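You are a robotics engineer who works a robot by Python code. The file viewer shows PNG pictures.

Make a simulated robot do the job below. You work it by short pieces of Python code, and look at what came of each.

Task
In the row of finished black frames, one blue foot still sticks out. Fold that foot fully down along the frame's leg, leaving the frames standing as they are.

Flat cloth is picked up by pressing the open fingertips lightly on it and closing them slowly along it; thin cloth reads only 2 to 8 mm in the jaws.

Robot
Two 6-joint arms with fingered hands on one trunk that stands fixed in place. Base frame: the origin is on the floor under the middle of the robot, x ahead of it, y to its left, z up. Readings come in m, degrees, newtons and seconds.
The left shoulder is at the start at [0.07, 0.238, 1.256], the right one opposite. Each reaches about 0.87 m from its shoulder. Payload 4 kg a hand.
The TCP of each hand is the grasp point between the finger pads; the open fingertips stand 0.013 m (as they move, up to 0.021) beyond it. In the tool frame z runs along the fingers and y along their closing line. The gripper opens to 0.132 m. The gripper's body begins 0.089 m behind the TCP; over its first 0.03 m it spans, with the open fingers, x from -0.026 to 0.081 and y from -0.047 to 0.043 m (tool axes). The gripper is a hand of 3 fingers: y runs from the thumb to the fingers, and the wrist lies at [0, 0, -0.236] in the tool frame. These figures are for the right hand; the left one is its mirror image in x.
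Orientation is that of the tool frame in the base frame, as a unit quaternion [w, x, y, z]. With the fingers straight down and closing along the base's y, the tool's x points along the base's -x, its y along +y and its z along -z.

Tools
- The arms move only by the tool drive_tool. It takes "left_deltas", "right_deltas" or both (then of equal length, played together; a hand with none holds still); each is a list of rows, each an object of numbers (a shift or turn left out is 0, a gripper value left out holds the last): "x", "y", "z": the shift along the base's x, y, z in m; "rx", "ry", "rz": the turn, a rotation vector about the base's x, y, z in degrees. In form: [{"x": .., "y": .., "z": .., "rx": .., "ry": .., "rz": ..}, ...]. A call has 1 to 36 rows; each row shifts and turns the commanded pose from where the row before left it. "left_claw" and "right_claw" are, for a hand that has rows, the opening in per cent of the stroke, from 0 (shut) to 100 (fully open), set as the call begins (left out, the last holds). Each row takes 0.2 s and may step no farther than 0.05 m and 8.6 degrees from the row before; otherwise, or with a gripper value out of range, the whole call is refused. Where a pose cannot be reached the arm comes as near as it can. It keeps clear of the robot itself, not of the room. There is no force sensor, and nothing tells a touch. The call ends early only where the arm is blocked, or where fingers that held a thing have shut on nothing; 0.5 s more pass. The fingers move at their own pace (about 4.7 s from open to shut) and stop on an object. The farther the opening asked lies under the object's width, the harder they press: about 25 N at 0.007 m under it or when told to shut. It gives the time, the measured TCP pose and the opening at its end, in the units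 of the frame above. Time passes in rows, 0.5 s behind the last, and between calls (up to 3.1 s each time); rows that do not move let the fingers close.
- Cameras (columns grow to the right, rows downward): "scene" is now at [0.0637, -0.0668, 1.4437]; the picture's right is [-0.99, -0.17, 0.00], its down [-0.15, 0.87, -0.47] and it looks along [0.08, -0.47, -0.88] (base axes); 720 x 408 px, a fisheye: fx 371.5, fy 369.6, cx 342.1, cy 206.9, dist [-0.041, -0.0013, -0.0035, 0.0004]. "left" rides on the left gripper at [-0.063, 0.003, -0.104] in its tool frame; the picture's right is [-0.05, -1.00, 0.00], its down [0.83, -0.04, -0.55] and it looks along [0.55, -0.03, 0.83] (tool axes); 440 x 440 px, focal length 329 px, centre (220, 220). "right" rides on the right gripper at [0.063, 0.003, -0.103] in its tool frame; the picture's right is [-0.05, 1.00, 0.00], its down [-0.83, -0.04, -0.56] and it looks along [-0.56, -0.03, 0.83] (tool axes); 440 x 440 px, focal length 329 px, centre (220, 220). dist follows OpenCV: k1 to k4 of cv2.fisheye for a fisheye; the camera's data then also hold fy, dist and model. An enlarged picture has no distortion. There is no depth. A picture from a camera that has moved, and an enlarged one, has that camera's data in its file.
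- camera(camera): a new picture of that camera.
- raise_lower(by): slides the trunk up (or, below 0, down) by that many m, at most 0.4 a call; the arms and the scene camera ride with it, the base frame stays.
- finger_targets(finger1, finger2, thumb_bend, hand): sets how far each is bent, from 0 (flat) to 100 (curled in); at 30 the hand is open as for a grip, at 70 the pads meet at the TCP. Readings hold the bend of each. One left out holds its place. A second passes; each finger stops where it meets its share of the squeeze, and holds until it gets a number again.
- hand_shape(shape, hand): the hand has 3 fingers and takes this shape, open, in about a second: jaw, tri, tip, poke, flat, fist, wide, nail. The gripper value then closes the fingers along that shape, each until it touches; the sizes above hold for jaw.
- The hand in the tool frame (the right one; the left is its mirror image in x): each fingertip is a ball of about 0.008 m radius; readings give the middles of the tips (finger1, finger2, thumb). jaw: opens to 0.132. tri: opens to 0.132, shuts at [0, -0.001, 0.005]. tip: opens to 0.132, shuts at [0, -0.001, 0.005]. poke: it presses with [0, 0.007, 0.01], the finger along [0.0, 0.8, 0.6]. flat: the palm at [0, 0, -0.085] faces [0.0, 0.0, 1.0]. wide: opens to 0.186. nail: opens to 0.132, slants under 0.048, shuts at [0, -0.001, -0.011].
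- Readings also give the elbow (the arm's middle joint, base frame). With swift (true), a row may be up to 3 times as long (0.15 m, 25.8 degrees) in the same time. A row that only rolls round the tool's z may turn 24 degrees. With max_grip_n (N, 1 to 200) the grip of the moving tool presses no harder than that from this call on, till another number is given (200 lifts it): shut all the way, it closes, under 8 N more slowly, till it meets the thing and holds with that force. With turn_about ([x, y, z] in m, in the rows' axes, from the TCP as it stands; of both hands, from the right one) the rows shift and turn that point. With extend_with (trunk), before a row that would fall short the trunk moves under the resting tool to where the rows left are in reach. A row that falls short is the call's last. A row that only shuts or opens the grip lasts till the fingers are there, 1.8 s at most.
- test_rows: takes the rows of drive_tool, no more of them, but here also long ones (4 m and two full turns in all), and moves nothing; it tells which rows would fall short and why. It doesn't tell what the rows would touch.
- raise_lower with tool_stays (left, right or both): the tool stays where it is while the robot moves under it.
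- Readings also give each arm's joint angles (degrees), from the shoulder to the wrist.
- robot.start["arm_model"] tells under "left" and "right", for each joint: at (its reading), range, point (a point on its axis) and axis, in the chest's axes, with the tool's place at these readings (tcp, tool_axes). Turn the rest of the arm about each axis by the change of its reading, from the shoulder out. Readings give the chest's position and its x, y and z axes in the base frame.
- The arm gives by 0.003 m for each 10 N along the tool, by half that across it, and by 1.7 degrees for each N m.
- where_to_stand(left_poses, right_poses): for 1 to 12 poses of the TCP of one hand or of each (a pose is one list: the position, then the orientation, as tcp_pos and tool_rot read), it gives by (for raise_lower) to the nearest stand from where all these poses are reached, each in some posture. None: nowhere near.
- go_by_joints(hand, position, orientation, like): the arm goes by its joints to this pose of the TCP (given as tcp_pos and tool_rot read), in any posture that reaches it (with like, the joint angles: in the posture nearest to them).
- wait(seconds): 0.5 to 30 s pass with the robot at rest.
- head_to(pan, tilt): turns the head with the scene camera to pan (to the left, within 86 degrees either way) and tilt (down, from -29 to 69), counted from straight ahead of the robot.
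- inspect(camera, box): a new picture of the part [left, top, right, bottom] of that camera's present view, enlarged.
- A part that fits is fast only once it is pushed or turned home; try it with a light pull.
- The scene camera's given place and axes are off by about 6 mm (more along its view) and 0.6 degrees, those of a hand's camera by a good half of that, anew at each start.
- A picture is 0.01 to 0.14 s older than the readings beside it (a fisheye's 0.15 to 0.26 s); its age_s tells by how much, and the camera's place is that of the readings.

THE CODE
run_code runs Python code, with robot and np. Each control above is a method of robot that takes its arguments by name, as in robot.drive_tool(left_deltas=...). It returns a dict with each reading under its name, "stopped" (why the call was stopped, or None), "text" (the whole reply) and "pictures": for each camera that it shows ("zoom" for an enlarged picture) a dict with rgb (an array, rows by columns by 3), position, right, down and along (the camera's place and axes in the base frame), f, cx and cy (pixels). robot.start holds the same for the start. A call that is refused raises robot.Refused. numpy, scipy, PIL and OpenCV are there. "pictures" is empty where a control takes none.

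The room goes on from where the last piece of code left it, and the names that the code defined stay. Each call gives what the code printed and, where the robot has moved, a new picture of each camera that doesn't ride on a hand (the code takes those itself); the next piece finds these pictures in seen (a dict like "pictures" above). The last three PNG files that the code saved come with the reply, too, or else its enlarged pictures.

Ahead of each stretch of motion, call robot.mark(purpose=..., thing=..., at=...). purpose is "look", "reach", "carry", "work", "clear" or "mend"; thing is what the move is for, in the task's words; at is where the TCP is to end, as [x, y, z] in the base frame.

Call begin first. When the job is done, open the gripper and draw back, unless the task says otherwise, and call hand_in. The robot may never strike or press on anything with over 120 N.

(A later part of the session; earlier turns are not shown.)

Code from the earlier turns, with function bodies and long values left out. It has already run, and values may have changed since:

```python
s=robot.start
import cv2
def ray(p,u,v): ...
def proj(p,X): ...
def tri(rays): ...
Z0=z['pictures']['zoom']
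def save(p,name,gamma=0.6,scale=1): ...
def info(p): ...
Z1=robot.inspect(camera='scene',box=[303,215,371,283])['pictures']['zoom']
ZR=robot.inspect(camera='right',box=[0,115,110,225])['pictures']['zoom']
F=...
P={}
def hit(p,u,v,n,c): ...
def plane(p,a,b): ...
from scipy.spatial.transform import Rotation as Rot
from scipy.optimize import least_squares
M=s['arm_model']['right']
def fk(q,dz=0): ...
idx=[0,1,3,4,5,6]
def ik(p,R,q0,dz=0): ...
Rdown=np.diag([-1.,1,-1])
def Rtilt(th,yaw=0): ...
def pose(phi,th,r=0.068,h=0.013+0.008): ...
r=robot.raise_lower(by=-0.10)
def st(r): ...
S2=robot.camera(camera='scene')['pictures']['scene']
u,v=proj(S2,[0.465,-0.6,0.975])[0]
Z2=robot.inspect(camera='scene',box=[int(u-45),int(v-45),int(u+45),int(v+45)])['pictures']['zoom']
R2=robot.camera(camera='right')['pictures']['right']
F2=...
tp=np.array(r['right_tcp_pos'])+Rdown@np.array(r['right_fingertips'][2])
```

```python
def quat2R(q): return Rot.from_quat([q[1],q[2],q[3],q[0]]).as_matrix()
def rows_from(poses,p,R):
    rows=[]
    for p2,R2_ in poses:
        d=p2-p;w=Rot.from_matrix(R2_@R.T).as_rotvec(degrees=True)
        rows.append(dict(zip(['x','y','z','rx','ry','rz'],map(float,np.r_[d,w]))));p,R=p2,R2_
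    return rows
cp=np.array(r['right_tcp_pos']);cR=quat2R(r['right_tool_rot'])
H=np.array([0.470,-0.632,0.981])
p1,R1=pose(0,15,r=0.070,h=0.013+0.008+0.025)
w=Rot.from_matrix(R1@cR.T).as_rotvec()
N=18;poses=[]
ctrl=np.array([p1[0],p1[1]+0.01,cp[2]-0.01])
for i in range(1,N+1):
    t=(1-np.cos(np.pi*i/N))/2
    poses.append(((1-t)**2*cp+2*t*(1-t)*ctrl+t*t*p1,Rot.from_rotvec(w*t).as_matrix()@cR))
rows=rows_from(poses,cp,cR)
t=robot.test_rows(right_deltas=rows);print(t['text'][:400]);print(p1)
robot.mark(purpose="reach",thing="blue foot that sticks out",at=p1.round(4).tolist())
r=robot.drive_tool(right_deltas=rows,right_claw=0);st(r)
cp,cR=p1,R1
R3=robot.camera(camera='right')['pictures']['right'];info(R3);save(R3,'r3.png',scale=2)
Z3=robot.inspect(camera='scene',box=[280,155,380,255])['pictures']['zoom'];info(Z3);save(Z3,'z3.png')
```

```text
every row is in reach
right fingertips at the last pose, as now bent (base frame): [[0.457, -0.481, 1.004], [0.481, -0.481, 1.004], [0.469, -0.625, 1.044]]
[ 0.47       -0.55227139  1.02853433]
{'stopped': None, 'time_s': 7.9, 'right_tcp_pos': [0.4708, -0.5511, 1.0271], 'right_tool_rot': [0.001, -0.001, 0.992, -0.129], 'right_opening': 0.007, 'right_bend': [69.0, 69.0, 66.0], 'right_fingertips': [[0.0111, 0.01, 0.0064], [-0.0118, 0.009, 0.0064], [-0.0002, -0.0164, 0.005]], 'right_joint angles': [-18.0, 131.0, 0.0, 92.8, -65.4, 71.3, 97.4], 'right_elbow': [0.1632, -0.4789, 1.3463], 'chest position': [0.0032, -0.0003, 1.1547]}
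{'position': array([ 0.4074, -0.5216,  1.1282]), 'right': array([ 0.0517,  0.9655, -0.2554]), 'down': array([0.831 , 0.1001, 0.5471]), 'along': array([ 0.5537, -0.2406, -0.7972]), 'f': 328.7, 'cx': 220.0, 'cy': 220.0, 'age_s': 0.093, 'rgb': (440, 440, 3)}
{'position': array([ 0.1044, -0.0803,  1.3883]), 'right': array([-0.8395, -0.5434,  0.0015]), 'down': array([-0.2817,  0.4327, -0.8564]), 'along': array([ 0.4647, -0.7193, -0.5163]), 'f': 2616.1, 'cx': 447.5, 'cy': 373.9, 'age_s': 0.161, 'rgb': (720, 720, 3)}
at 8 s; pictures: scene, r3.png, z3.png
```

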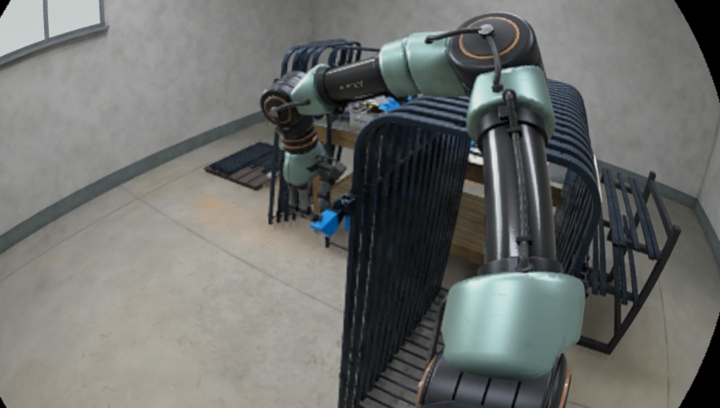

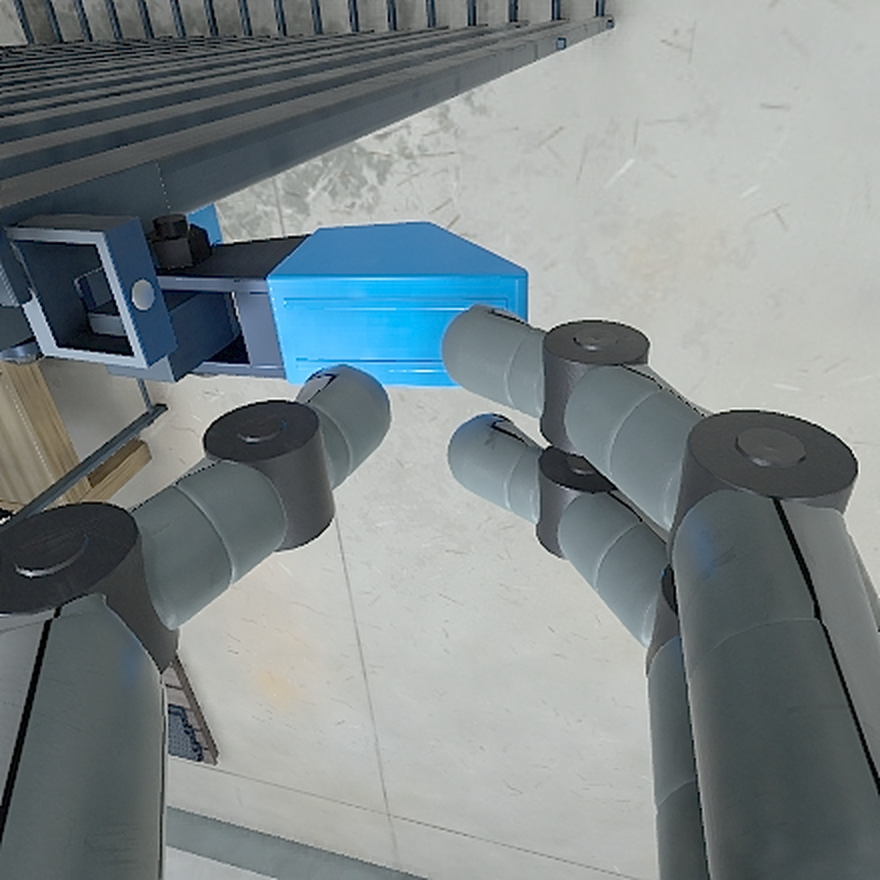

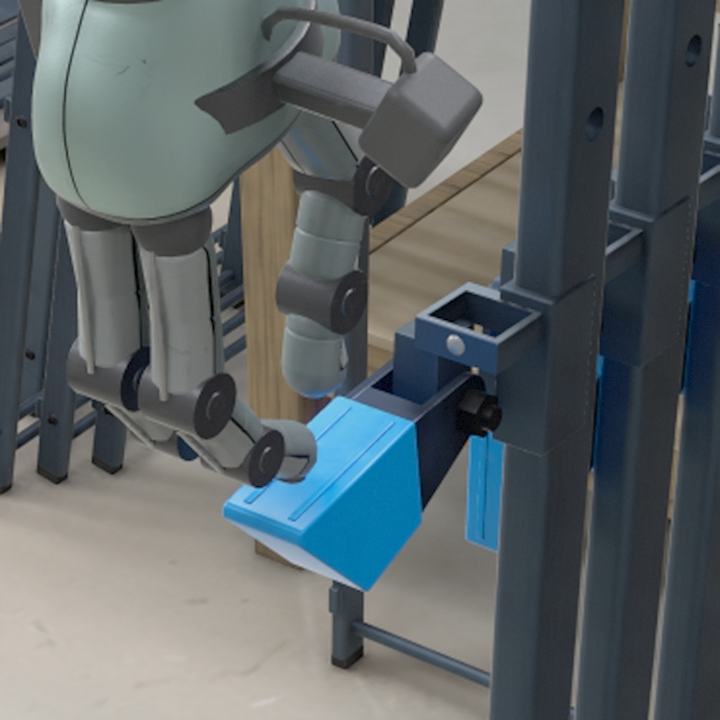

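```python
c=robot.camera(camera='right');R4=c['pictures']['right'];save(R4,'r4.png',scale=2)
print(c['text'][:900]);info(R4)
Z4=robot.inspect(camera='right',box=[0,70,150,220])['pictures']['zoom'];info(Z4);save(Z4,'z4.png',gamma=0.5,scale=2)
F3={'root_top_in':(268,277),'root_top_out':(288,383),'tip_top_in':(527,272),'bot_in':(425,222),'root_bot_in':(320,229),'bolt':(170,220),'screw':(143,295),'rib1_root':(285,302),'rib2_root':(297,363)}
for k,(u,v) in F3.items():
    X,e=tri([ray(R3,u/2,v/2),ray(ZR,*F[k][1])]);X2,e2=tri([ray(R3,u/2,v/2),ray(Z1,*F[k][0])])
    print(k,X.round(4),np.round(e[0],4),X2.round(4),np.round(e2[0],4))
```

```text
taken
{'position': array([ 0.4074, -0.5216,  1.1282]), 'right': array([ 0.0517,  0.9655, -0.2554]), 'down': array([0.831 , 0.1001, 0.5471]), 'along': array([ 0.5537, -0.2406, -0.7972]), 'f': 328.7, 'cx': 220.0, 'cy': 220.0, 'age_s': 0.093, 'rgb': (440, 440, 3)}
{'position': array([ 0.4074, -0.5216,  1.1282]), 'right': array([ 0.0517,  0.9655, -0.2554]), 'down': array([0.831 , 0.1001, 0.5471]), 'along': array([ 0.5537, -0.2406, -0.7972]), 'f': 964.1, 'cx': 645.3, 'cy': 440.0, 'age_s': 0.093, 'rgb': (440, 440, 3)}
root_top_in [ 0.4745 -0.6235  0.9567] 0.0012 [ 0.4592 -0.6061  0.9892] 0.0023
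root_top_out [ 0.491  -0.6052  0.987 ] 0.0013 [ 0.4834 -0.6023  0.9946] 0.0035
tip_top_in [ 0.4586 -0.5419  0.986 ] 0.0002 [ 0.4536 -0.5421  0.9913] 0.0029
bot_in [ 0.4617 -0.578   0.9414] 0.0012 [ 0.4558 -0.5767  0.9509] 0.0024
root_bot_in [ 0.4612 -0.6066  0.9515] 0.001 [ 0.4563 -0.6055  0.9583] 0.0025
bolt [ 0.438  -0.6027  1.0211] 0.0009 [ 0.4514 -0.6392  0.9756] 0.0006
screw [ 0.4414 -0.5897  1.0501] 0.0002 [ 0.4652 -0.6399  0.9934] 0.001
rib1_root [ 0.4861 -0.6264  0.9459] 0.0001 [ 0.4672 -0.6043  0.9857] 0.0018
rib2_root [ 0.4898 -0.6071  0.9779] 0.0007 [ 0.4798 -0.6008  0.9914] 0.0031
at 8 s; pictures: r4.png, z4.png
```

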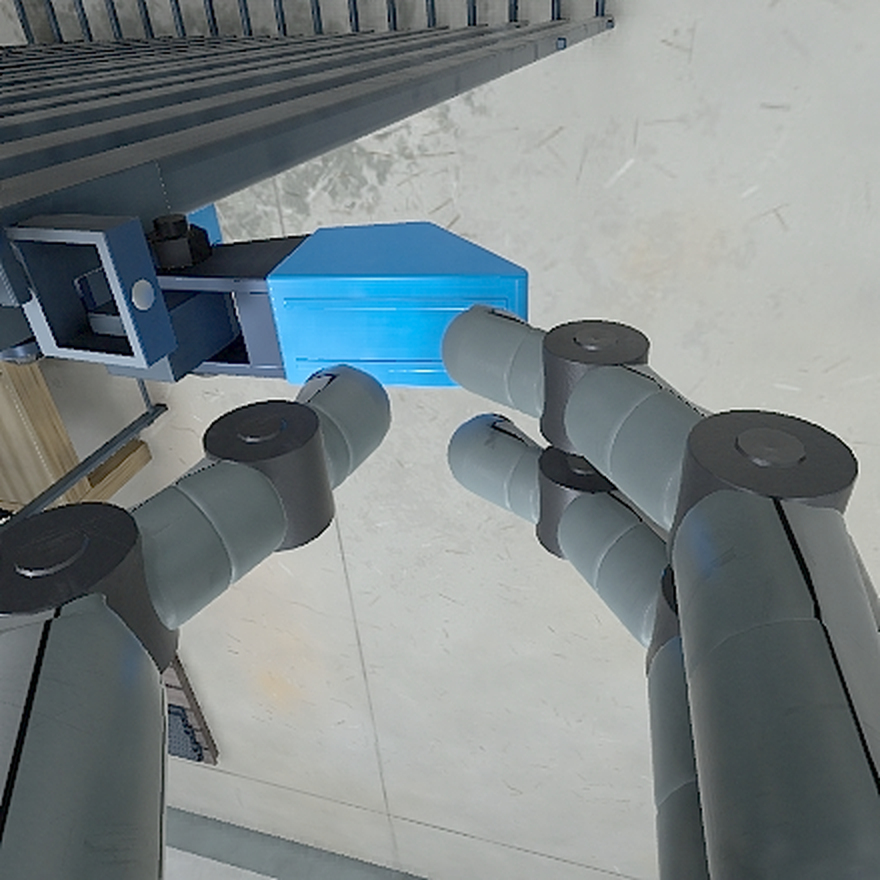

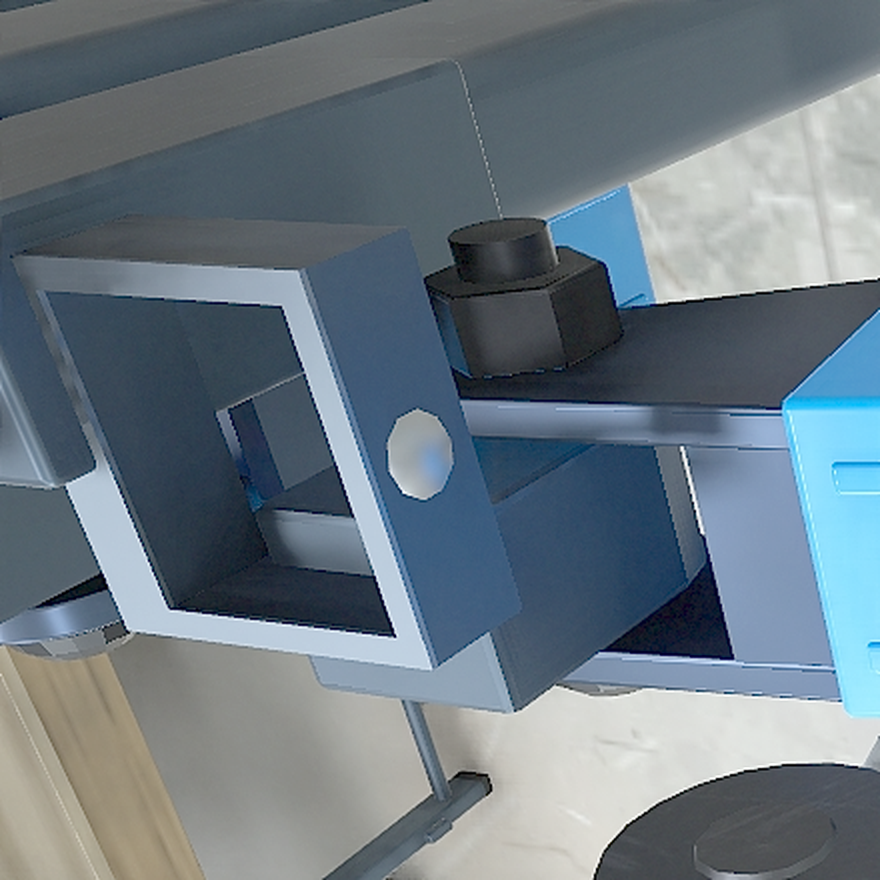

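```python
views={'Z0':(Z0,0),'Z1':(Z1,0),'Z2':(Z2,0),'Z3':(Z3,0),'ZR':(ZR,1),'R2':(R2,1),'R3':(R3,1)}
obs=[]
for k,(a,b,c_) in F.items():
    obs+= [('Z1',k,a),('ZR',k,b)]
    if c_: obs.append(('Z0',k,c_))
for k,uv in F2.items(): obs.append(('Z2',k,uv))
for k,(u,v) in F3.items(): obs.append(('R3',k,(u/2,v/2)))
obs.append(('R2','tip_top_out',(59,243)))
for k,uv in {'root_top_in':(415,422),'root_top_out':(340,396),'tip_top_in':(301,530),'tip_top_out':(224,509),'bot_in':(367,591),'root_bot_in':(422,520),'bolt':(492,417),'screw':(456,345)}.items(): obs.append(('Z3',k,uv))
ex={'br_in':{'Z3':(498,345),'Z2':(494,228),'Z1':(443,308),'R3':(105/2,231/2)},'br_out':{'Z3':(416,317),'Z2':(410,201),'Z1':(363,277),'R3':(147/2,368/2)},
'sleeve':{'Z3':(542,456),'Z2':(540,344),'Z1':(488,403),'R3':(157/2,161/2)},
'nb_tip_out':{'Z3':(467,539),'Z2':(463,430),'Z1':(412,461)},'nb_tip_in':{'R3':(214/2,203/2),'ZR':(57,119)}}
P['br_in']=np.array([.45,-.63,1.01]);P['br_out']=np.array([.48,-.63,1.01]);P['sleeve']=np.array([.44,-.65,.96])
for k in ['br_in','br_out','sleeve']:
    for vn,uv in ex[k].items(): obs.append((vn,k,uv))
names=list(P)
T3=quat2R(r['right_tool_rot']);t3=np.array(r['right_tcp_pos']);ft3=np.array(r['right_fingertips'])
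T2=quat2R([-0.002,0,1,0]);t2=np.array([0.3994,-0.4149,1.0863]);t1=np.array([0.3998,-0.4148,1.1854]);ft0=np.array(s['right_fingertips'])
known=[('Z2',t2+T2@ft0[2],(343,288)),('Z1',t1+T2@ft0[2],(295,78)),('Z3',t3+T3@ft3[2],(313,368)),
('R3',t3+T3@ft3[2],(347/2,407/2)),('R3',t3+T3@ft3[0],(485/2,346/2)),('R3',t3+T3@ft3[1],(486/2,451/2)),
('R2',t2+T2@ft0[2],(45/2,423/2)),('R2',t2+T2@ft0[0],(850/2,333/2)),('R2',t2+T2@ft0[1],(814/2,443/2))]
vn=list(views)
def adj(p,e,e2=np.zeros(6)):
    A=np.array([p['right'],p['down'],p['along']]).T;e=e+e2
    A2=A@Rot.from_rotvec(e[3:]).as_matrix();q=dict(p);q['position']=p['position']+A@e[:3];q['right'],q['down'],q['along']=A2.T;return q
def unpack(x): return x[:12].reshape(2,6),x[12:12+6*len(vn)].reshape(-1,6),x[12+6*len(vn):].reshape(-1,3)
def res(x):
    E,V,X=unpack(x);C={k:adj(views[k][0],E[views[k][1]],V[i]) for i,k in enumerate(vn)}
    o=[(E[0]/np.r_[.004,.004,.007,[np.radians(.5)]*3]),(E[1]/np.r_[.0025,.0025,.004,[np.radians(.3)]*3]),(V/np.r_[[.0006]*3,[np.radians(.07)]*3]).ravel()]
    for v,k,uv in obs: o.append((proj(C[v],X[names.index(k)])[0]-uv)/(1. if v[0]=='R' else 2.))
    for v,Xk,uv in known: o.append((proj(C[v],Xk)[0]-uv)/(2. if v[0]=='R' else 4.))
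    return np.concatenate(o)
x0=np.r_[np.zeros(12+6*len(vn)),np.array([P[k] for k in names]).ravel()]
sol=least_squares(res,x0,x_scale=0.003);E,V,X=unpack(sol.x);print(sol.cost,len(sol.fun));print(E.round(4))
Q=dict(zip(names,X))
for k in names: print(k,Q[k].round(4))
C={k:adj(views[k][0],E[views[k][1]],V[i]) for i,k in enumerate(vn)}
xo=Q['tip_top_out'][0];xi=Q['tip_top_in'][0]
for v,uv in ex['nb_tip_out'].items(): print('nb out',hit(C[v],*uv,[1,0,0],xo).round(4))
for v,uv in ex['nb_tip_in'].items(): print('nb in',hit(C[v],*uv,[1,0,0],xi).round(4))
# knuckles in tool frame
for nm,uv,xx in [('th_dip',(261,429),.011),('th_pip',(50,555),.012),('f1_dip',(594,339),.012+.010),('f1_pip',(771,446),.012+.011),('th_dip_L',(204,440),.0105),('th_dip_R',(319,422),.0105),('f1_pip_L',(687,450),.0225),('f1_pip_R',(858,465),.0225)]:
    n=T3[:,0];Xk=hit(C['R3'],uv[0]/2,uv[1]/2,n,n@t3+xx);print(nm,(T3.T@(Xk-t3)).round(4))
for nm,a,b in [('th_dip',(261,429),(352,303)),('th_pip',(50,555),(377,185)),('f1_dip',(594,339),(268,458)),('f1_pip',(771,446),(219,406))]:
    Xk,e=tri([ray(C['R3'],a[0]/2,a[1]/2),ray(C['Z3'],*b)]);print(nm,(T3.T@(Xk-t3)).round(4),e)
```

```text
25.783180570846962 212
[[-0.0007 -0.0026 -0.0083  0.0012 -0.0062 -0.0076]
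 [ 0.0015 -0.0016  0.0013  0.0022 -0.0074 -0.0044]]
root_top_in [ 0.4549 -0.5957  1.0013]
root_top_out [ 0.4813 -0.5961  1.001 ]
tip_top_in [ 0.4531 -0.5389  0.9966]
tip_top_out [ 0.4802 -0.5398  0.9935]
bot_in [ 0.4554 -0.5725  0.9562]
root_bot_in [ 0.4546 -0.5991  0.9662]
bolt [ 0.4462 -0.6238  0.9919]
screw [ 0.4539 -0.6155  1.0174]
rib1_tip [ 0.4605 -0.5446  0.9947]
rib1_root [ 0.4628 -0.5952  0.9968]
rib2_tip [ 0.476  -0.5447  0.9944]
rib2_root [ 0.4772 -0.5942  0.9988]
br_in [ 0.4392 -0.6148  1.023 ]
br_out [ 0.4693 -0.6177  1.0207]
sleeve [ 0.4362 -0.6362  0.9751]
nb out [ 0.4802 -0.6634  0.9126]
nb out [ 0.4802 -0.6638  0.9121]
nb out [ 0.4802 -0.6626  0.914 ]
nb in [ 0.4531 -0.6408  0.9486]
nb in [ 0.4531 -0.6395  0.9508]
th_dip [ 0.011  -0.0258 -0.0189]
th_pip [ 0.012  -0.0441 -0.0467]
f1_dip [ 0.022   0.0246 -0.0157]
f1_pip [ 0.023   0.0374 -0.0459]
th_dip_L [ 0.0105 -0.0343 -0.0206]
th_dip_R [ 0.0105 -0.0173 -0.0167]
f1_pip_L [ 0.0225  0.0289 -0.0453]
f1_pip_R [ 0.0225  0.0448 -0.0491]
th_dip [ 0.0099 -0.0271 -0.0155] [0.0008647753739642541, 0.0008647753739643738]
th_pip [ 0.0184 -0.0379 -0.0524] [0.0011363983234351047, 0.0011363983234350086]
f1_dip [ 0.0189  0.026  -0.0088] [0.00012493383961762852, 0.00012493383961752747]
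f1_pip [ 0.0205  0.0398 -0.0412] [0.0006246248463031264, 0.000624624846303115]
at 8 s; pictures: none, as the robot has not moved
```

```python
H=np.array([0.4685,-0.625,0.990])
def pose2(phi,th,rr,tips,h=0.011):
    a=np.radians(phi);u=np.array([0,np.cos(a),-np.sin(a)]);n=np.array([0,np.sin(a),np.cos(a)])
    R=Rtilt(th);W=tips@R.T
    return H+(rr-W[2]@u)*u+(h+0.008-(W@n).min())*n,R
tips=np.array([[0.012,0.009,0.006],[-0.012,0.009,0.006],[0,-0.013,0.0045]])
N=18;poses=[]
pa,_=pose2(-9,15,0.060,tips);off=cp-pa;print('off',off.round(4))
for i in range(1,N+1):
    x=i/N;t=0.5*x+0.5*(1-np.cos(np.pi*x))/2
    phi=-9+t*(69+9);th=15+t*28
    p,R=pose2(phi,th,0.060+0.005*t,tips);p=p+off*max(0,1-t/0.15)
    poses.append((p,R))
rows=rows_from(poses,cp,cR)
print(np.array([p for p,_ in poses]).round(4)[::2])
t=robot.test_rows(right_deltas=rows);print(t['text'][:300])
assert 'every row is in reach' in t['text']
robot.mark(purpose="work",thing="blue foot: fold it down along the frame's leg",at=poses[-1][0].round(4).tolist())
r=robot.drive_tool(right_deltas=rows);st(r)
cp,cR=poses[-1]
R5=robot.camera(camera='right')['pictures']['right'];info(R5);save(R5,'r5.png',scale=2)
Z5=robot.inspect(camera='scene',box=[285,175,385,275])['pictures']['zoom'];info(Z5);save(Z5,'z5.png')
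```

```text
off [ 0.0015  0.0043 -0.0008]
[[ 0.4697 -0.5514  1.0256]
 [ 0.4688 -0.5496  1.0172]
 [ 0.4685 -0.547   1.0051]
 [ 0.4685 -0.5455  0.99  ]
 [ 0.4685 -0.5473  0.9738]
 [ 0.4685 -0.5515  0.9596]
 [ 0.4685 -0.5571  0.948 ]
 [ 0.4685 -0.5634  0.939 ]
 [ 0.4685 -0.5691  0.9327]]
every row is in reach
right fingertips at the last pose, as now bent (base frame): [[0.455, -0.568, 0.921], [0.479, -0.568, 0.921], [0.467, -0.584, 0.937]]
{'stopped': None, 'time_s': 12.1, 'right_tcp_pos': [0.4667, -0.5704, 0.9302], 'right_tool_rot': [0.002, 0.0, 0.931, -0.365], 'right_opening': 0.0, 'right_bend': [74.0, 74.0, 75.0], 'right_fingertips': [[0.0124, 0.0007, 0.0021], [-0.0118, -0.0003, 0.0034], [0.0004, -0.0009, 0.0]], 'right_joint angles': [-38.0, 139.7, 0.0, 105.4, -97.7, 64.0, 135.4], 'right_elbow': [0.2408, -0.4469, 1.3264], 'chest position': [0.0036, 0.0001, 1.1547]}
{'position': array([ 0.403 , -0.4963,  1.0053]), 'right': array([ 0.0545,  0.7328, -0.6782]), 'down': array([0.8296, 0.3448, 0.4392]), 'along': array([ 0.5557, -0.5865, -0.5892]), 'f': 328.7, 'cx': 220.0, 'cy': 220.0, 'age_s': 0.115, 'rgb': (440, 440, 3)}
{'position': array([ 0.1049, -0.0799,  1.3883]), 'right': array([-0.8395, -0.5434,  0.002 ]), 'down': array([-0.282 ,  0.4325, -0.8564]), 'along': array([ 0.4645, -0.7195, -0.5163]), 'f': 2611.9, 'cx': 411.8, 'cy': 227.4, 'age_s': 0.183, 'rgb': (720, 720, 3)}
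at 12 s; pictures: scene, r5.png, z5.png
```

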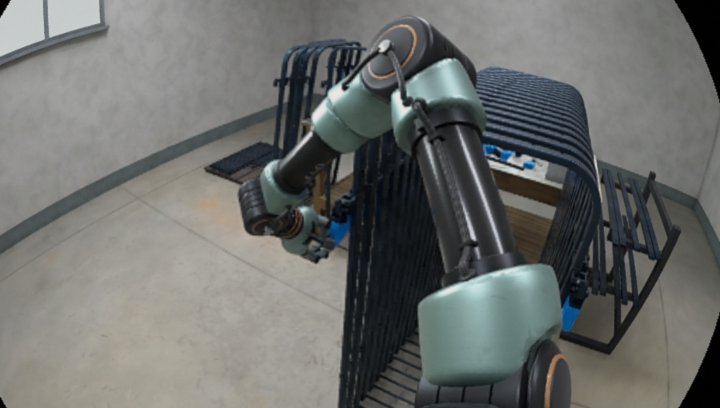

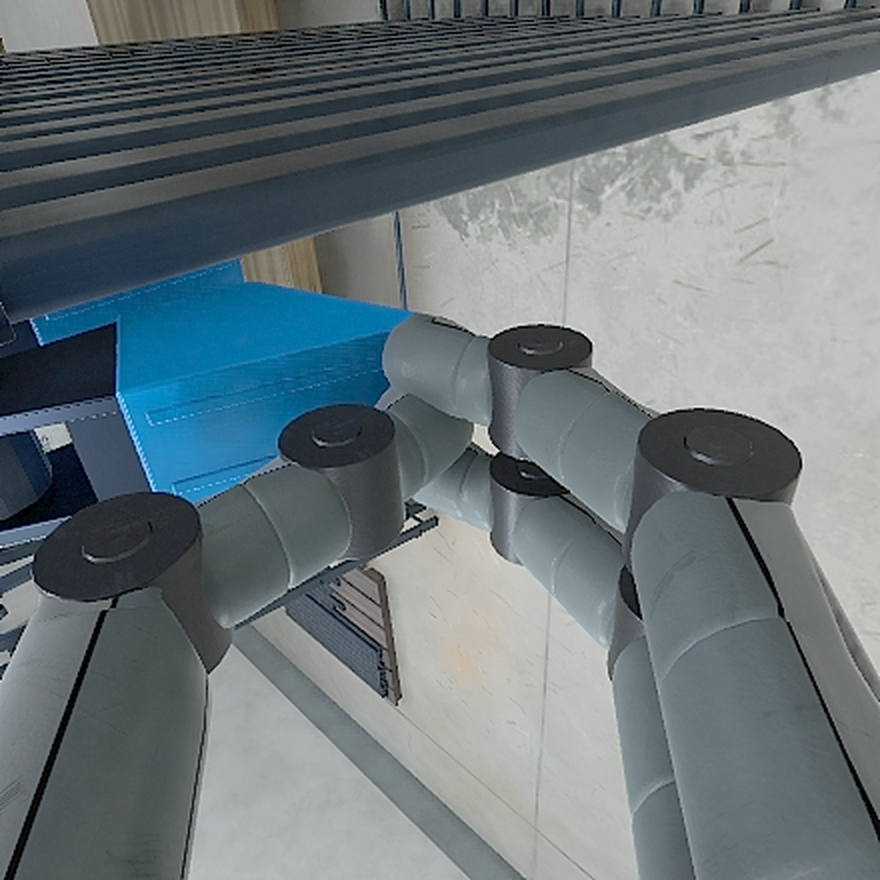

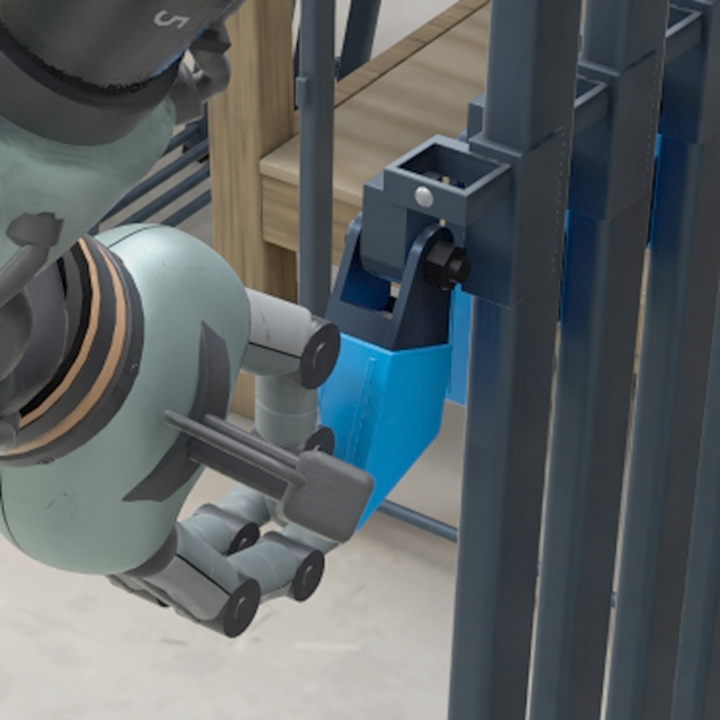

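```python
views.update({'R5':(R5,1),'Z5':(Z5,0)});vn=list(views)
for k,uv in {'bolt':(459,268),'screw':(424,197),'br_in':(466,197),'br_out':(384,168),'sleeve':(511,308)}.items(): obs.append(('Z5',k,uv))
mov=[('R5',k,(u/2,v/2),0) for k,(u,v) in {'root_top_in':(118,396),'root_bot_in':(118,320),'bot_in':(245,281),'rib1_root':(149,417),'rib2_root':(173,488)}.items()]
mov+=[('Z5',k,uv,0) for k,uv in {'root_top_in':(390,351),'root_bot_in':(450,342),'bot_in':(440,430),'rib1_root':(371,360)}.items()]
T5=quat2R(r['right_tool_rot']);t5=np.array(r['right_tcp_pos']);ft5=np.array(r['right_fingertips'])
known.append(('R5',t5+T5@ft5[0],(427/2,355/2)))
def solve(nang,a0):
    global Q,C,E
    def res2(y):
        x=y[:-nang];E,V,X=unpack(x);C={k:adj(views[k][0],E[views[k][1]],V[i]) for i,k in enumerate(vn)}
        B=X[names.index('bolt')];o=[res(x)]
        for v,k,uv,j in mov:
            Xk=Rot.from_euler('x',-y[-nang+j]).apply(X[names.index(k)]-B)+B
            o.append((proj(C[v],Xk)[0]-uv)/(1. if v[0]=='R' else 2.))
        return np.concatenate(o)
    y0=np.r_[np.zeros(12+6*len(vn)),np.array([Q[k] for k in names]).ravel(),np.radians(a0)]
    sol=least_squares(res2,y0,x_scale=0.003);E,V,X=unpack(sol.x[:-nang]);print('cost',sol.cost,len(sol.fun),'angles',np.degrees(sol.x[-nang:]))
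    Q=dict(zip(names,X));C={k:adj(views[k][0],E[views[k][1]],V[i]) for i,k in enumerate(vn)}
    return np.degrees(sol.x[-nang:])
ang=solve(1,[60]);print(E.round(4))
for k in names: print(k,Q[k].round(4),(Rot.from_euler('x',-ang[0],degrees=True).apply(Q[k]-Q['bolt'])+Q['bolt']).round(4))
xo=Q['tip_top_out'][0];xi=Q['tip_top_in'][0]
for v,uv in ex['nb_tip_out'].items(): print('nb out',hit(C[v],*uv,[1,0,0],xo).round(4))
print('nb out edge upper',hit(C['Z3'],471,437,[1,0,0],xo).round(4),hit(C['Z5'],452,290,[1,0,0],xo).round(4))
print('tips',(t5+ft5@T5.T).round(4))
Z6=robot.inspect(camera='right',box=[0,90,170,260])['pictures']['zoom'];info(Z6);save(Z6,'z6.png',gamma=0.6,scale=2)
Z7=robot.inspect(camera='scene',box=[540,270,610,340])['pictures']['zoom'];info(Z7);save(Z7,'z7.png',gamma=0.6)
```

```text
cost 40.27143869635489 254 angles [60.7239894]
[[-0.0023 -0.0023 -0.0084  0.0022 -0.0035 -0.0081]
 [ 0.0023 -0.0012  0.0009  0.0039 -0.0096 -0.0051]]
root_top_in [ 0.4547 -0.5961  1.0014] [ 0.4547 -0.6021  0.9715]
root_top_out [ 0.4806 -0.596   1.0016] [ 0.4806 -0.6019  0.9715]
tip_top_in [ 0.4524 -0.5388  0.9972] [ 0.4524 -0.5777  0.9195]
tip_top_out [ 0.4795 -0.5397  0.9941] [ 0.4795 -0.5808  0.9187]
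bot_in [ 0.4541 -0.572   0.9573] [ 0.4541 -0.6288  0.929 ]
root_bot_in [ 0.4542 -0.5993  0.9665] [ 0.4542 -0.6341  0.9572]
bolt [ 0.446  -0.6246  0.9916] [ 0.446  -0.6246  0.9916]
screw [ 0.4533 -0.6156  1.0178] [ 0.4533 -0.5973  0.9966]
rib1_tip [ 0.4598 -0.5445  0.9954] [ 0.4598 -0.5821  0.9235]
rib1_root [ 0.4602 -0.5925  1.0012] [ 0.4602 -0.6005  0.9683]
rib2_tip [ 0.4752 -0.5445  0.9951] [ 0.4752 -0.5824  0.9234]
rib2_root [ 0.4755 -0.5929  1.001 ] [ 0.4755 -0.6008  0.9686]
br_in [ 0.4388 -0.6152  1.0231] [ 0.4388 -0.5925  0.9988]
br_out [ 0.4685 -0.6177  1.0214] [ 0.4685 -0.5952  1.0001]
sleeve [ 0.4355 -0.6365  0.9755] [ 0.4355 -0.6444  0.9941]
nb out [ 0.4795 -0.6638  0.913 ]
nb out [ 0.4795 -0.6642  0.9125]
nb out [ 0.4795 -0.663   0.9145]
nb out edge upper [ 0.4795 -0.6654  0.9513] [ 0.4795 -0.6744  0.9463]
tips [[ 0.4543 -0.5713  0.9281]
 [ 0.4785 -0.5729  0.928 ]
 [ 0.4663 -0.5711  0.9308]]
{'position': array([ 0.403 , -0.4963,  1.0053]), 'right': array([ 0.0545,  0.7328, -0.6782]), 'down': array([0.8296, 0.3448, 0.4392]), 'along': array([ 0.5557, -0.5865, -0.5892]), 'f': 850.6, 'cx': 569.4, 'cy': 336.5, 'age_s': 0.115, 'rgb': (440, 440, 3)}
{'position': array([ 0.1049, -0.0799,  1.3883]), 'right': array([-0.8395, -0.5434,  0.002 ]), 'down': array([-0.282 ,  0.4325, -0.8564]), 'along': array([ 0.4645, -0.7195, -0.5163]), 'f': 1925.4, 'cx': -1167.4, 'cy': -298.2, 'age_s': 0.183, 'rgb': (720, 720, 3)}
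at 12 s; pictures: z6.png, z7.png
```

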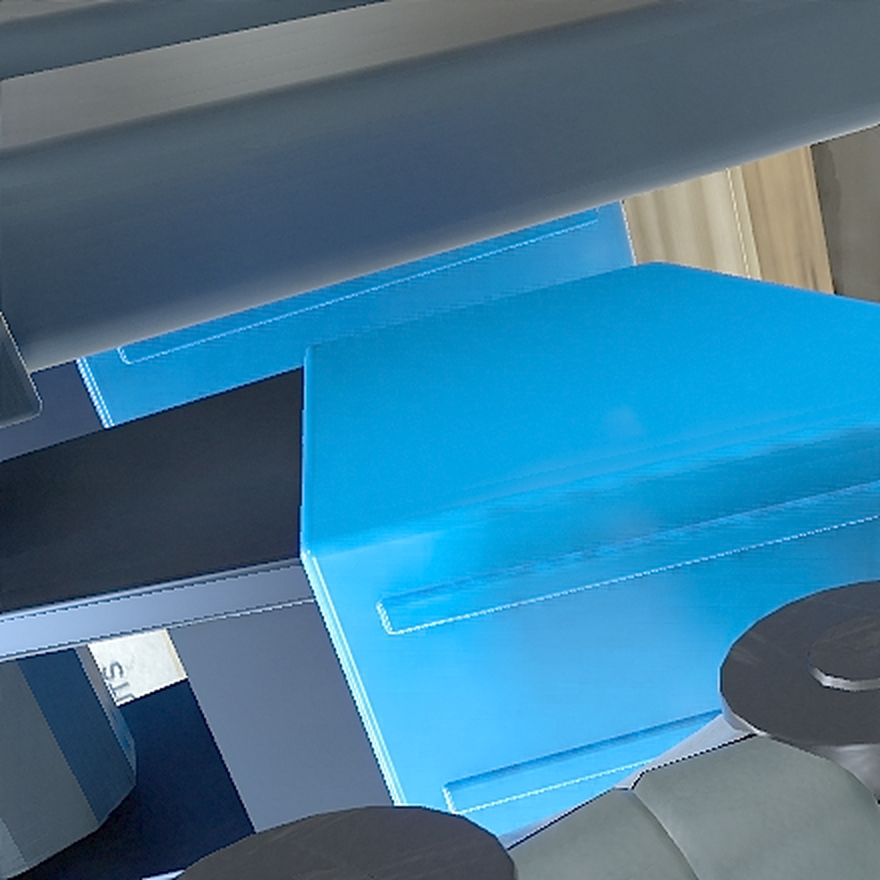

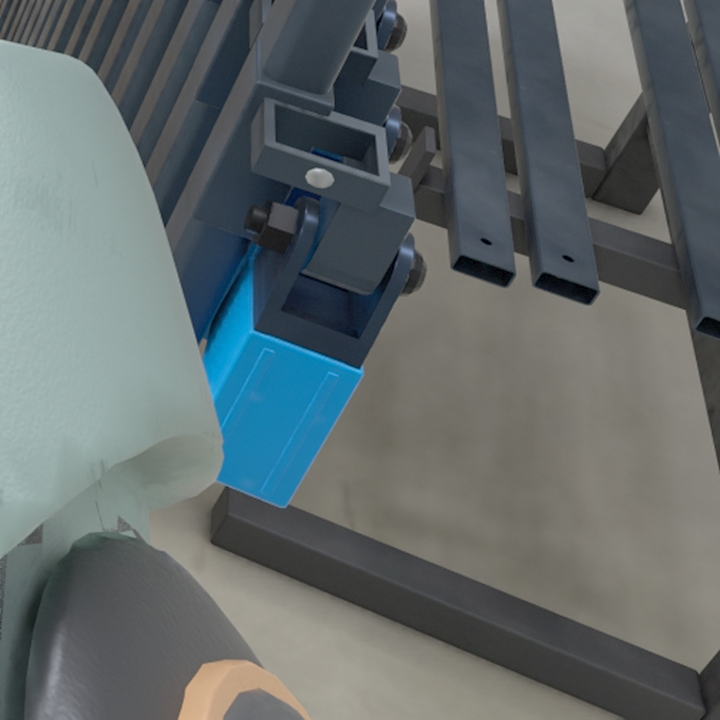

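```python
C6=adj(Z6,E[1])
def angl(a,b): d=b-a;return np.degrees(np.arctan2(-d[2],d[1])),np.linalg.norm(d)
for xx in [0.4755,0.460]:
    a=hit(C6,122/2,353/2,[1,0,0],xx);b=hit(C6,598/2,214/2,[1,0,0],xx);print('nb rib',xx,a.round(4),b.round(4),angl(a,b))
a=hit(C6,130/2,363/2,[1,0,0],.477);b=hit(C6,597/2,221/2,[1,0,0],.477);print('nb rib edge',angl(a,b))
a=hit(C6,392/2,634/2,[1,0,0],.462);b=hit(C6,879/2,517/2,[1,0,0],.462);print('our rib edge',a,b,angl(a,b))
a=hit(C['R5'],0,240/2,[1,0,0],.437);b=hit(C['R5'],879/2,37/2,[1,0,0],.437);print('leg',a,b,angl(a,b))
a=hit(C['R5'],13/2,321/2,[1,0,0],.457);b=hit(C['R5'],879/2,69/2,[1,0,0],.457);print('leg',a,b,angl(a,b))
for d in [70,75,78,80,82,85]:
    print(d,[(Rot.from_euler('x',-d,degrees=True).apply(Q[k]-Q['bolt'])+Q['bolt']).round(4)[1:] for k in ['rib2_root','rib2_tip','bot_in']])
for nm,uv,xx in [('th_dip',(337,432),.011),('th_pip',(116,541),.012)]:
    n=T5[:,0];Xk=hit(C['R5'],uv[0]/2,uv[1]/2,n,n@t5+xx);print(nm,(T5.T@(Xk-t5)).round(4),Xk.round(4))
print(cp,t5)
```

```text
nb rib 0.4755 [ 0.4755 -0.7157  0.9511] [ 0.4755 -0.7118  0.8889] (np.float64(86.45890267354164), np.float64(0.0623472060463657))
nb rib 0.46 [ 0.46   -0.6689  0.9621] [ 0.46   -0.6658  0.9131] (np.float64(86.45890267354153), np.float64(0.04908981903381079))
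nb rib edge (np.float64(87.8835845736964), np.float64(0.06237461536598476))
our rib edge [ 0.462      -0.60319528  0.96839589] [ 0.462      -0.58933676  0.9366055 ] (np.float64(66.44597358225946), np.float64(0.03467978647662208))
leg [ 0.437      -0.64797485  0.968864  ] [ 0.437      -0.63257427  0.44302407] (np.float64(88.32242541213354), np.float64(0.5260653975401074))
leg [ 0.457      -0.66105312  0.97006776] [ 0.457      -0.63224415  0.42304488] (np.float64(86.98530192090325), np.float64(0.5477809707658406))
70 [array([-0.6049,  0.965 ]), array([-0.5939,  0.9175]), array([-0.6388,  0.9305])]
75 [array([-0.6072,  0.9634]), array([-0.6005,  0.9151]), array([-0.6441,  0.932 ])]
78 [array([-0.6087,  0.9626]), array([-0.6045,  0.914 ]), array([-0.6471,  0.9331])]
80 [array([-0.6098,  0.962 ]), array([-0.6072,  0.9133]), array([-0.6492,  0.9339])]
82 [array([-0.6108,  0.9615]), array([-0.61  ,  0.9128]), array([-0.6512,  0.9348])]
85 [array([-0.6124,  0.9608]), array([-0.6141,  0.9121]), array([-0.6541,  0.9362])]
th_dip [ 0.011  -0.0127 -0.0217] [ 0.4556 -0.565   0.9547]
th_pip [ 0.012  -0.0358 -0.0457] [ 0.4545 -0.5656  0.988 ]
[ 0.4685     -0.57139146  0.93055138] [ 0.4667 -0.5704  0.9302]
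at 12 s; pictures: none, as the robot has not moved
```

```python
Hh=Q['bolt'].copy();Hh[0]=cp[0]
ft=np.array([0,0.0002,0.0028])
b0=cp+cR@ft-Hh
u0=np.array([0,np.cos(np.radians(67.5)),-np.sin(np.radians(67.5))])
N=8;poses=[]
for i in range(1,N+1):
    t=np.sin(np.pi/2*i/N)*0.6+0.4*i/N
    R=Rtilt(43+8*t)
    b=Rot.from_euler('x',-22*t,degrees=True).apply(b0-0.006*t*u0)+Hh
    poses.append((b-R@ft,R))
print(np.array([p for p,_ in poses]).round(4),b)
rows=rows_from(poses,cp,cR)
t=robot.test_rows(right_deltas=rows);print(t['text'][:300])
assert 'every row is in reach' in t['text']
robot.mark(purpose="work",thing="blue foot: fold it fully down along the frame's leg",at=poses[-1][0].round(4).tolist())
r=robot.drive_tool(right_deltas=rows);st(r)
cp,cR=poses[-1]
R8=robot.camera(camera='right')['pictures']['right'];info(R8);save(R8,'r8.png',scale=2)
Z8=robot.inspect(camera='scene',box=[285,175,385,275])['pictures']['zoom'];info(Z8);save(Z8,'z8.png')
Z9=robot.inspect(camera='right',box=[0,90,220,310])['pictures']['zoom'];info(Z9);save(Z9,'z9.png',scale=2)
```

```text
[[ 0.4685 -0.5758  0.9283]
 [ 0.4685 -0.5802  0.9264]
 [ 0.4685 -0.5844  0.9249]
 [ 0.4685 -0.5883  0.9237]
 [ 0.4685 -0.5917  0.9228]
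 [ 0.4685 -0.5946  0.9222]
 [ 0.4685 -0.5969  0.9219]
 [ 0.4685 -0.5986  0.9216]] [ 0.4685     -0.60062716  0.91970442]
every row is in reach
right fingertips at the last pose, as now bent (base frame): [[0.455, -0.6, 0.919], [0.479, -0.6, 0.919], [0.467, -0.599, 0.922]]
{'stopped': None, 'time_s': 14.2, 'right_tcp_pos': [0.4677, -0.5977, 0.9224], 'right_tool_rot': [0.001, 0.0, 0.903, -0.431], 'right_opening': 0.0, 'right_bend': [73.0, 73.0, 72.0], 'right_fingertips': [[0.0119, 0.0019, 0.0048], [-0.0117, 0.0011, 0.004], [0.0006, -0.0034, -0.0002]], 'right_joint angles': [-43.4, 140.1, 0.0, 103.9, -105.7, 67.3, 141.4], 'right_elbow': [0.2608, -0.4438, 1.3152], 'chest position': [0.0042, 0.0001, 1.156]}
{'position': array([ 0.4027, -0.5137,  0.9859]), 'right': array([ 0.0525,  0.627 , -0.7772]), 'down': array([0.8288, 0.4069, 0.3842]), 'along': array([ 0.5571, -0.6644, -0.4982]), 'f': 328.7, 'cx': 220.0, 'cy': 220.0, 'age_s': 0.109, 'rgb': (440, 440, 3)}
{'position': array([ 0.1047, -0.0795,  1.3884]), 'right': array([-0.8394, -0.5435,  0.002 ]), 'down': array([-0.2819,  0.4323, -0.8566]), 'along': array([ 0.4647, -0.7195, -0.516 ]), 'f': 2611.9, 'cx': 411.8, 'cy': 227.4, 'age_s': 0.176, 'rgb': (720, 720, 3)}
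{'position': array([ 0.4027, -0.5137,  0.9859]), 'right': array([ 0.0525,  0.627 , -0.7772]), 'down': array([0.8288, 0.4069, 0.3842]), 'along': array([ 0.5571, -0.6644, -0.4982]), 'f': 657.3, 'cx': 440.0, 'cy': 260.0, 'age_s': 0.109, 'rgb': (440, 440, 3)}
at 14 s; pictures: scene, r8.png, z8.png, z9.png
```

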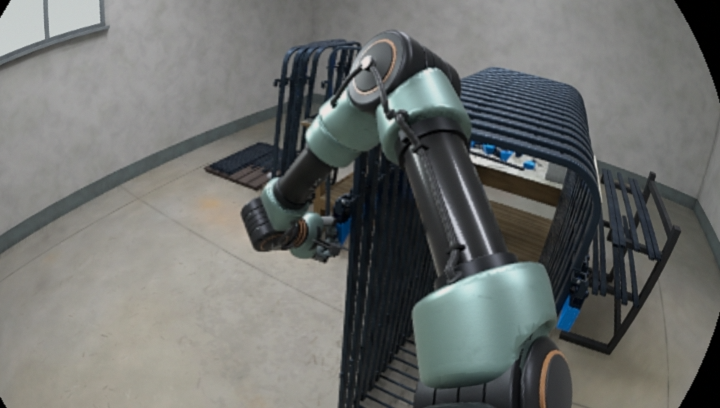

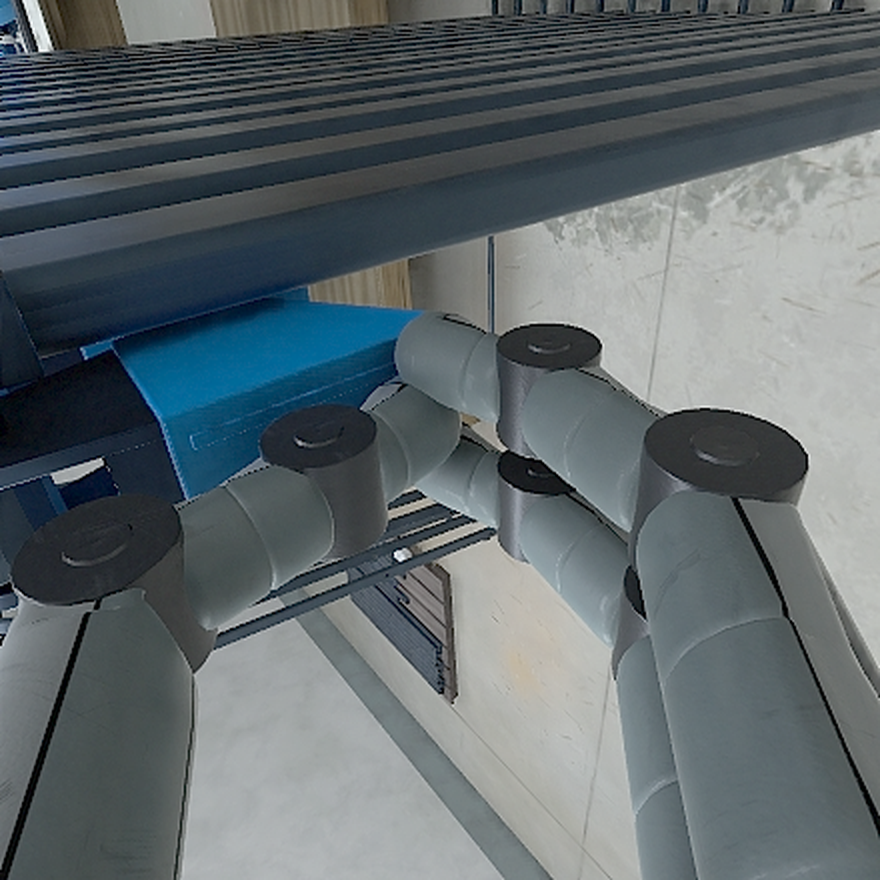

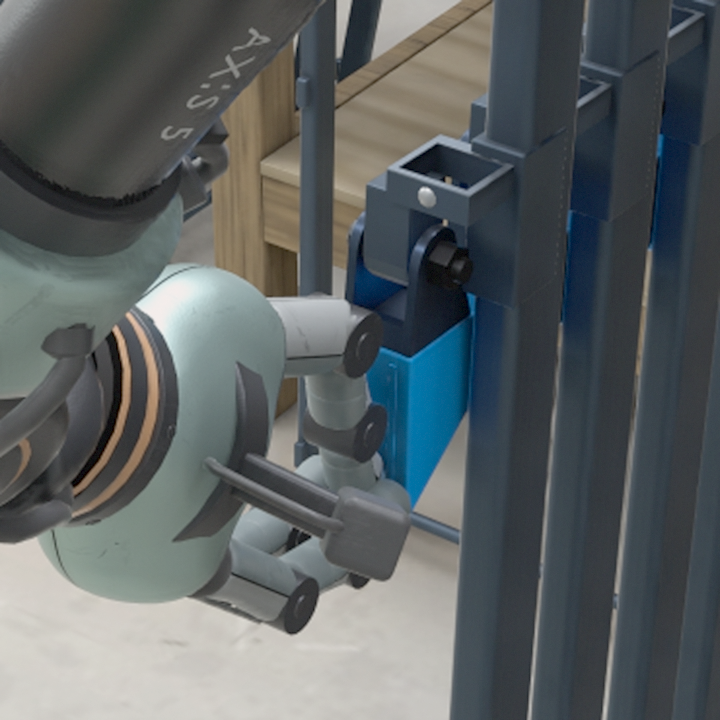

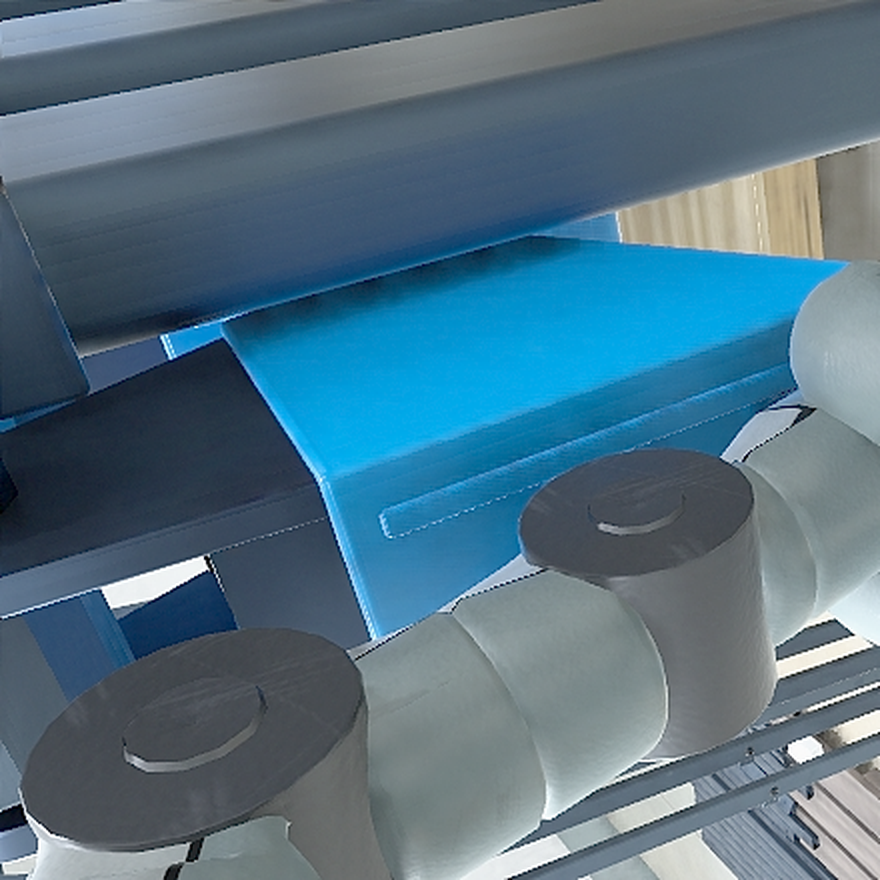

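```python
views.update({'R8':(R8,1),'Z8':(Z8,0)});vn=list(views)
for k,uv in {'bolt':(462,268),'screw':(427,197),'br_in':(469,197),'br_out':(387,169),'sleeve':(514,308)}.items(): obs.append(('Z8',k,uv))
mov+=[('R8',k,(u/4,90+v/4),1) for k,(u,v) in {'root_top_in':(320,478),'root_bot_in':(220,326),'rib1_root':(385,525)}.items()]
mov+=[('Z8',k,uv,1) for k,uv in {'root_top_in':(409,359),'rib1_root':(392,363)}.items()]
ang=solve(2,[60,80])
C9=adj(Z9,E[1])
a=hit(C9,394/2,539/2,[1,0,0],.462);b=hit(C9,790/2,390/2,[1,0,0],.462);print('our rib edge',a,b,angl(a,b))
print('rib root',hit(C9,385/2,525/2,[1,0,0],.460))
a=hit(C['R8'],40/2,358/2,[1,0,0],.457);b=hit(C['R8'],879/2,131/2,[1,0,0],.457);print('leg',a,b,angl(a,b))
# shift of frame vs background between Z5 and Z8
def shift(A,B,box,m=10):
    l,t_,r_,b_=box;g=lambda p:cv2.resize(cv2.cvtColor(p['rgb'],cv2.COLOR_RGB2GRAY),None,fx=4,fy=4,interpolation=cv2.INTER_CUBIC)
    a=g(A)[4*t_:4*b_,4*l:4*r_];b=g(B)[4*(t_-m):4*(b_+m),4*(l-m):4*(r_+m)]
    _,mx,_,loc=cv2.minMaxLoc(cv2.matchTemplate(b,a,cv2.TM_CCOEFF_NORMED));return np.array(loc)/4-m,round(mx,3)
print('bracket',shift(Z5,Z8,(400,140,520,220)),'2nd frame',shift(Z5,Z8,(585,30,660,130)),'bench',shift(Z5,Z8,(280,20,440,130)))
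T8=quat2R(r['right_tool_rot']);print(np.array(r['right_tcp_pos'])+np.array(r['right_fingertips'])@T8.T)
```

```text
cost 43.03622170150557 286 angles [60.49385503 80.57728813]
our rib edge [ 0.462      -0.61100638  0.96161318] [ 0.462      -0.60949165  0.92240095] (np.float64(87.78782083386228), np.float64(0.03924147898677531))
rib root [ 0.46       -0.61027036  0.96212181]
leg [ 0.457      -0.65606915  0.97462752] [ 0.457      -0.6364814   0.65551574] (np.float64(86.48747117069462), np.float64(0.3197123777524136))
bracket (array([2.75, 0.25]), 0.997) 2nd frame (array([2.5, 0.5]), 0.976) bench (array([0.75, 1.25]), 0.972)
[[ 0.45581032 -0.60024719  0.91788256]
 [ 0.47940814 -0.60010802  0.91905024]
 [ 0.46709671 -0.59968332  0.92516812]]
at 14 s; pictures: none, as the robot has not moved
```

```python
pe=np.array([0.455,-0.44,1.01]);N=18;poses=[]
ctrl=cp+np.array([0,0.09,0.02])
for i in range(1,N+1):
    t=np.sin(np.pi/2*i/N)
    poses.append(((1-t)**2*cp+2*t*(1-t)*ctrl+t*t*pe,Rtilt(51-(51-8)*t)))
q=np.array(r['right_joint angles'])
for p,R in poses[::3]+poses[-1:]:
    q,_=ik(p,R,q,-0.1);print(q.round(0),fk(q,-0.1)[0][3].round(3),(p+R@[0,-0.04,-0.046]).round(3))
rows=rows_from(poses,cp,cR)
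t=robot.test_rows(right_deltas=rows);print(t['text'][:400])
assert 'every row is in reach' in t['text']
robot.mark(purpose="clear",thing="folded blue foot",at=pe.tolist())
r=robot.drive_tool(right_deltas=rows,right_claw=100);st(r)
cp,cR=poses[-1]
Z10=robot.inspect(camera='scene',box=[285,175,385,275])['pictures']['zoom'];info(Z10);save(Z10,'z10.png')
```

```text
[ -42.  141.    0.  104. -101.   65.  138.] [ 0.258 -0.438  1.322] [ 0.468 -0.576  0.986]
[-34. 142.   0. 106. -89.  61. 130.] [ 0.236 -0.436  1.346] [ 0.467 -0.545  1.002]
[-28. 141.   0. 107. -77.  60. 122.] [ 0.214 -0.437  1.362] [ 0.464 -0.518  1.019]
[-23. 141.   0. 107. -66.  60. 114.] [ 0.194 -0.44   1.372] [ 0.461 -0.497  1.037]
[-20. 140.   0. 107. -59.  62. 109.] [ 0.18  -0.443  1.377] [ 0.457 -0.483  1.051]
[-18. 140.   0. 106. -55.  63. 106.] [ 0.172 -0.445  1.379] [ 0.455 -0.475  1.059]
[-17. 140.   0. 106. -54.  63. 106.] [ 0.171 -0.445  1.38 ] [ 0.455 -0.473  1.061]
every row is in reach
right fingertips at the last pose, as now bent (base frame): [[0.442, -0.439, 1.005], [0.466, -0.439, 1.005], [0.454, -0.443, 1.01]]
{'stopped': None, 'time_s': 18.2, 'right_tcp_pos': [0.4534, -0.438, 1.0103], 'right_tool_rot': [0.002, -0.002, 0.998, -0.07], 'right_opening': 0.1316, 'right_bend': [30.0, 30.0, 27.0], 'right_fingertips': [[0.0118, 0.0742, 0.0046], [-0.0122, 0.0741, 0.005], [0.0002, -0.0763, 0.0038]], 'right_joint angles': [-16.1, 138.8, 0.0, 107.4, -55.0, 63.0, 107.0], 'right_elbow': [0.166, -0.4483, 1.3785], 'chest position': [0.004, -0.0004, 1.1559]}
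{'position': array([ 0.1045, -0.08  ,  1.3883]), 'right': array([-0.8395, -0.5434,  0.0017]), 'down': array([-0.2817,  0.4326, -0.8564]), 'along': array([ 0.4647, -0.7194, -0.5162]), 'f': 2611.9, 'cx': 411.8, 'cy': 227.4, 'age_s': 0.181, 'rgb': (720, 720, 3)}
at 18 s; pictures: scene, z10.png
```

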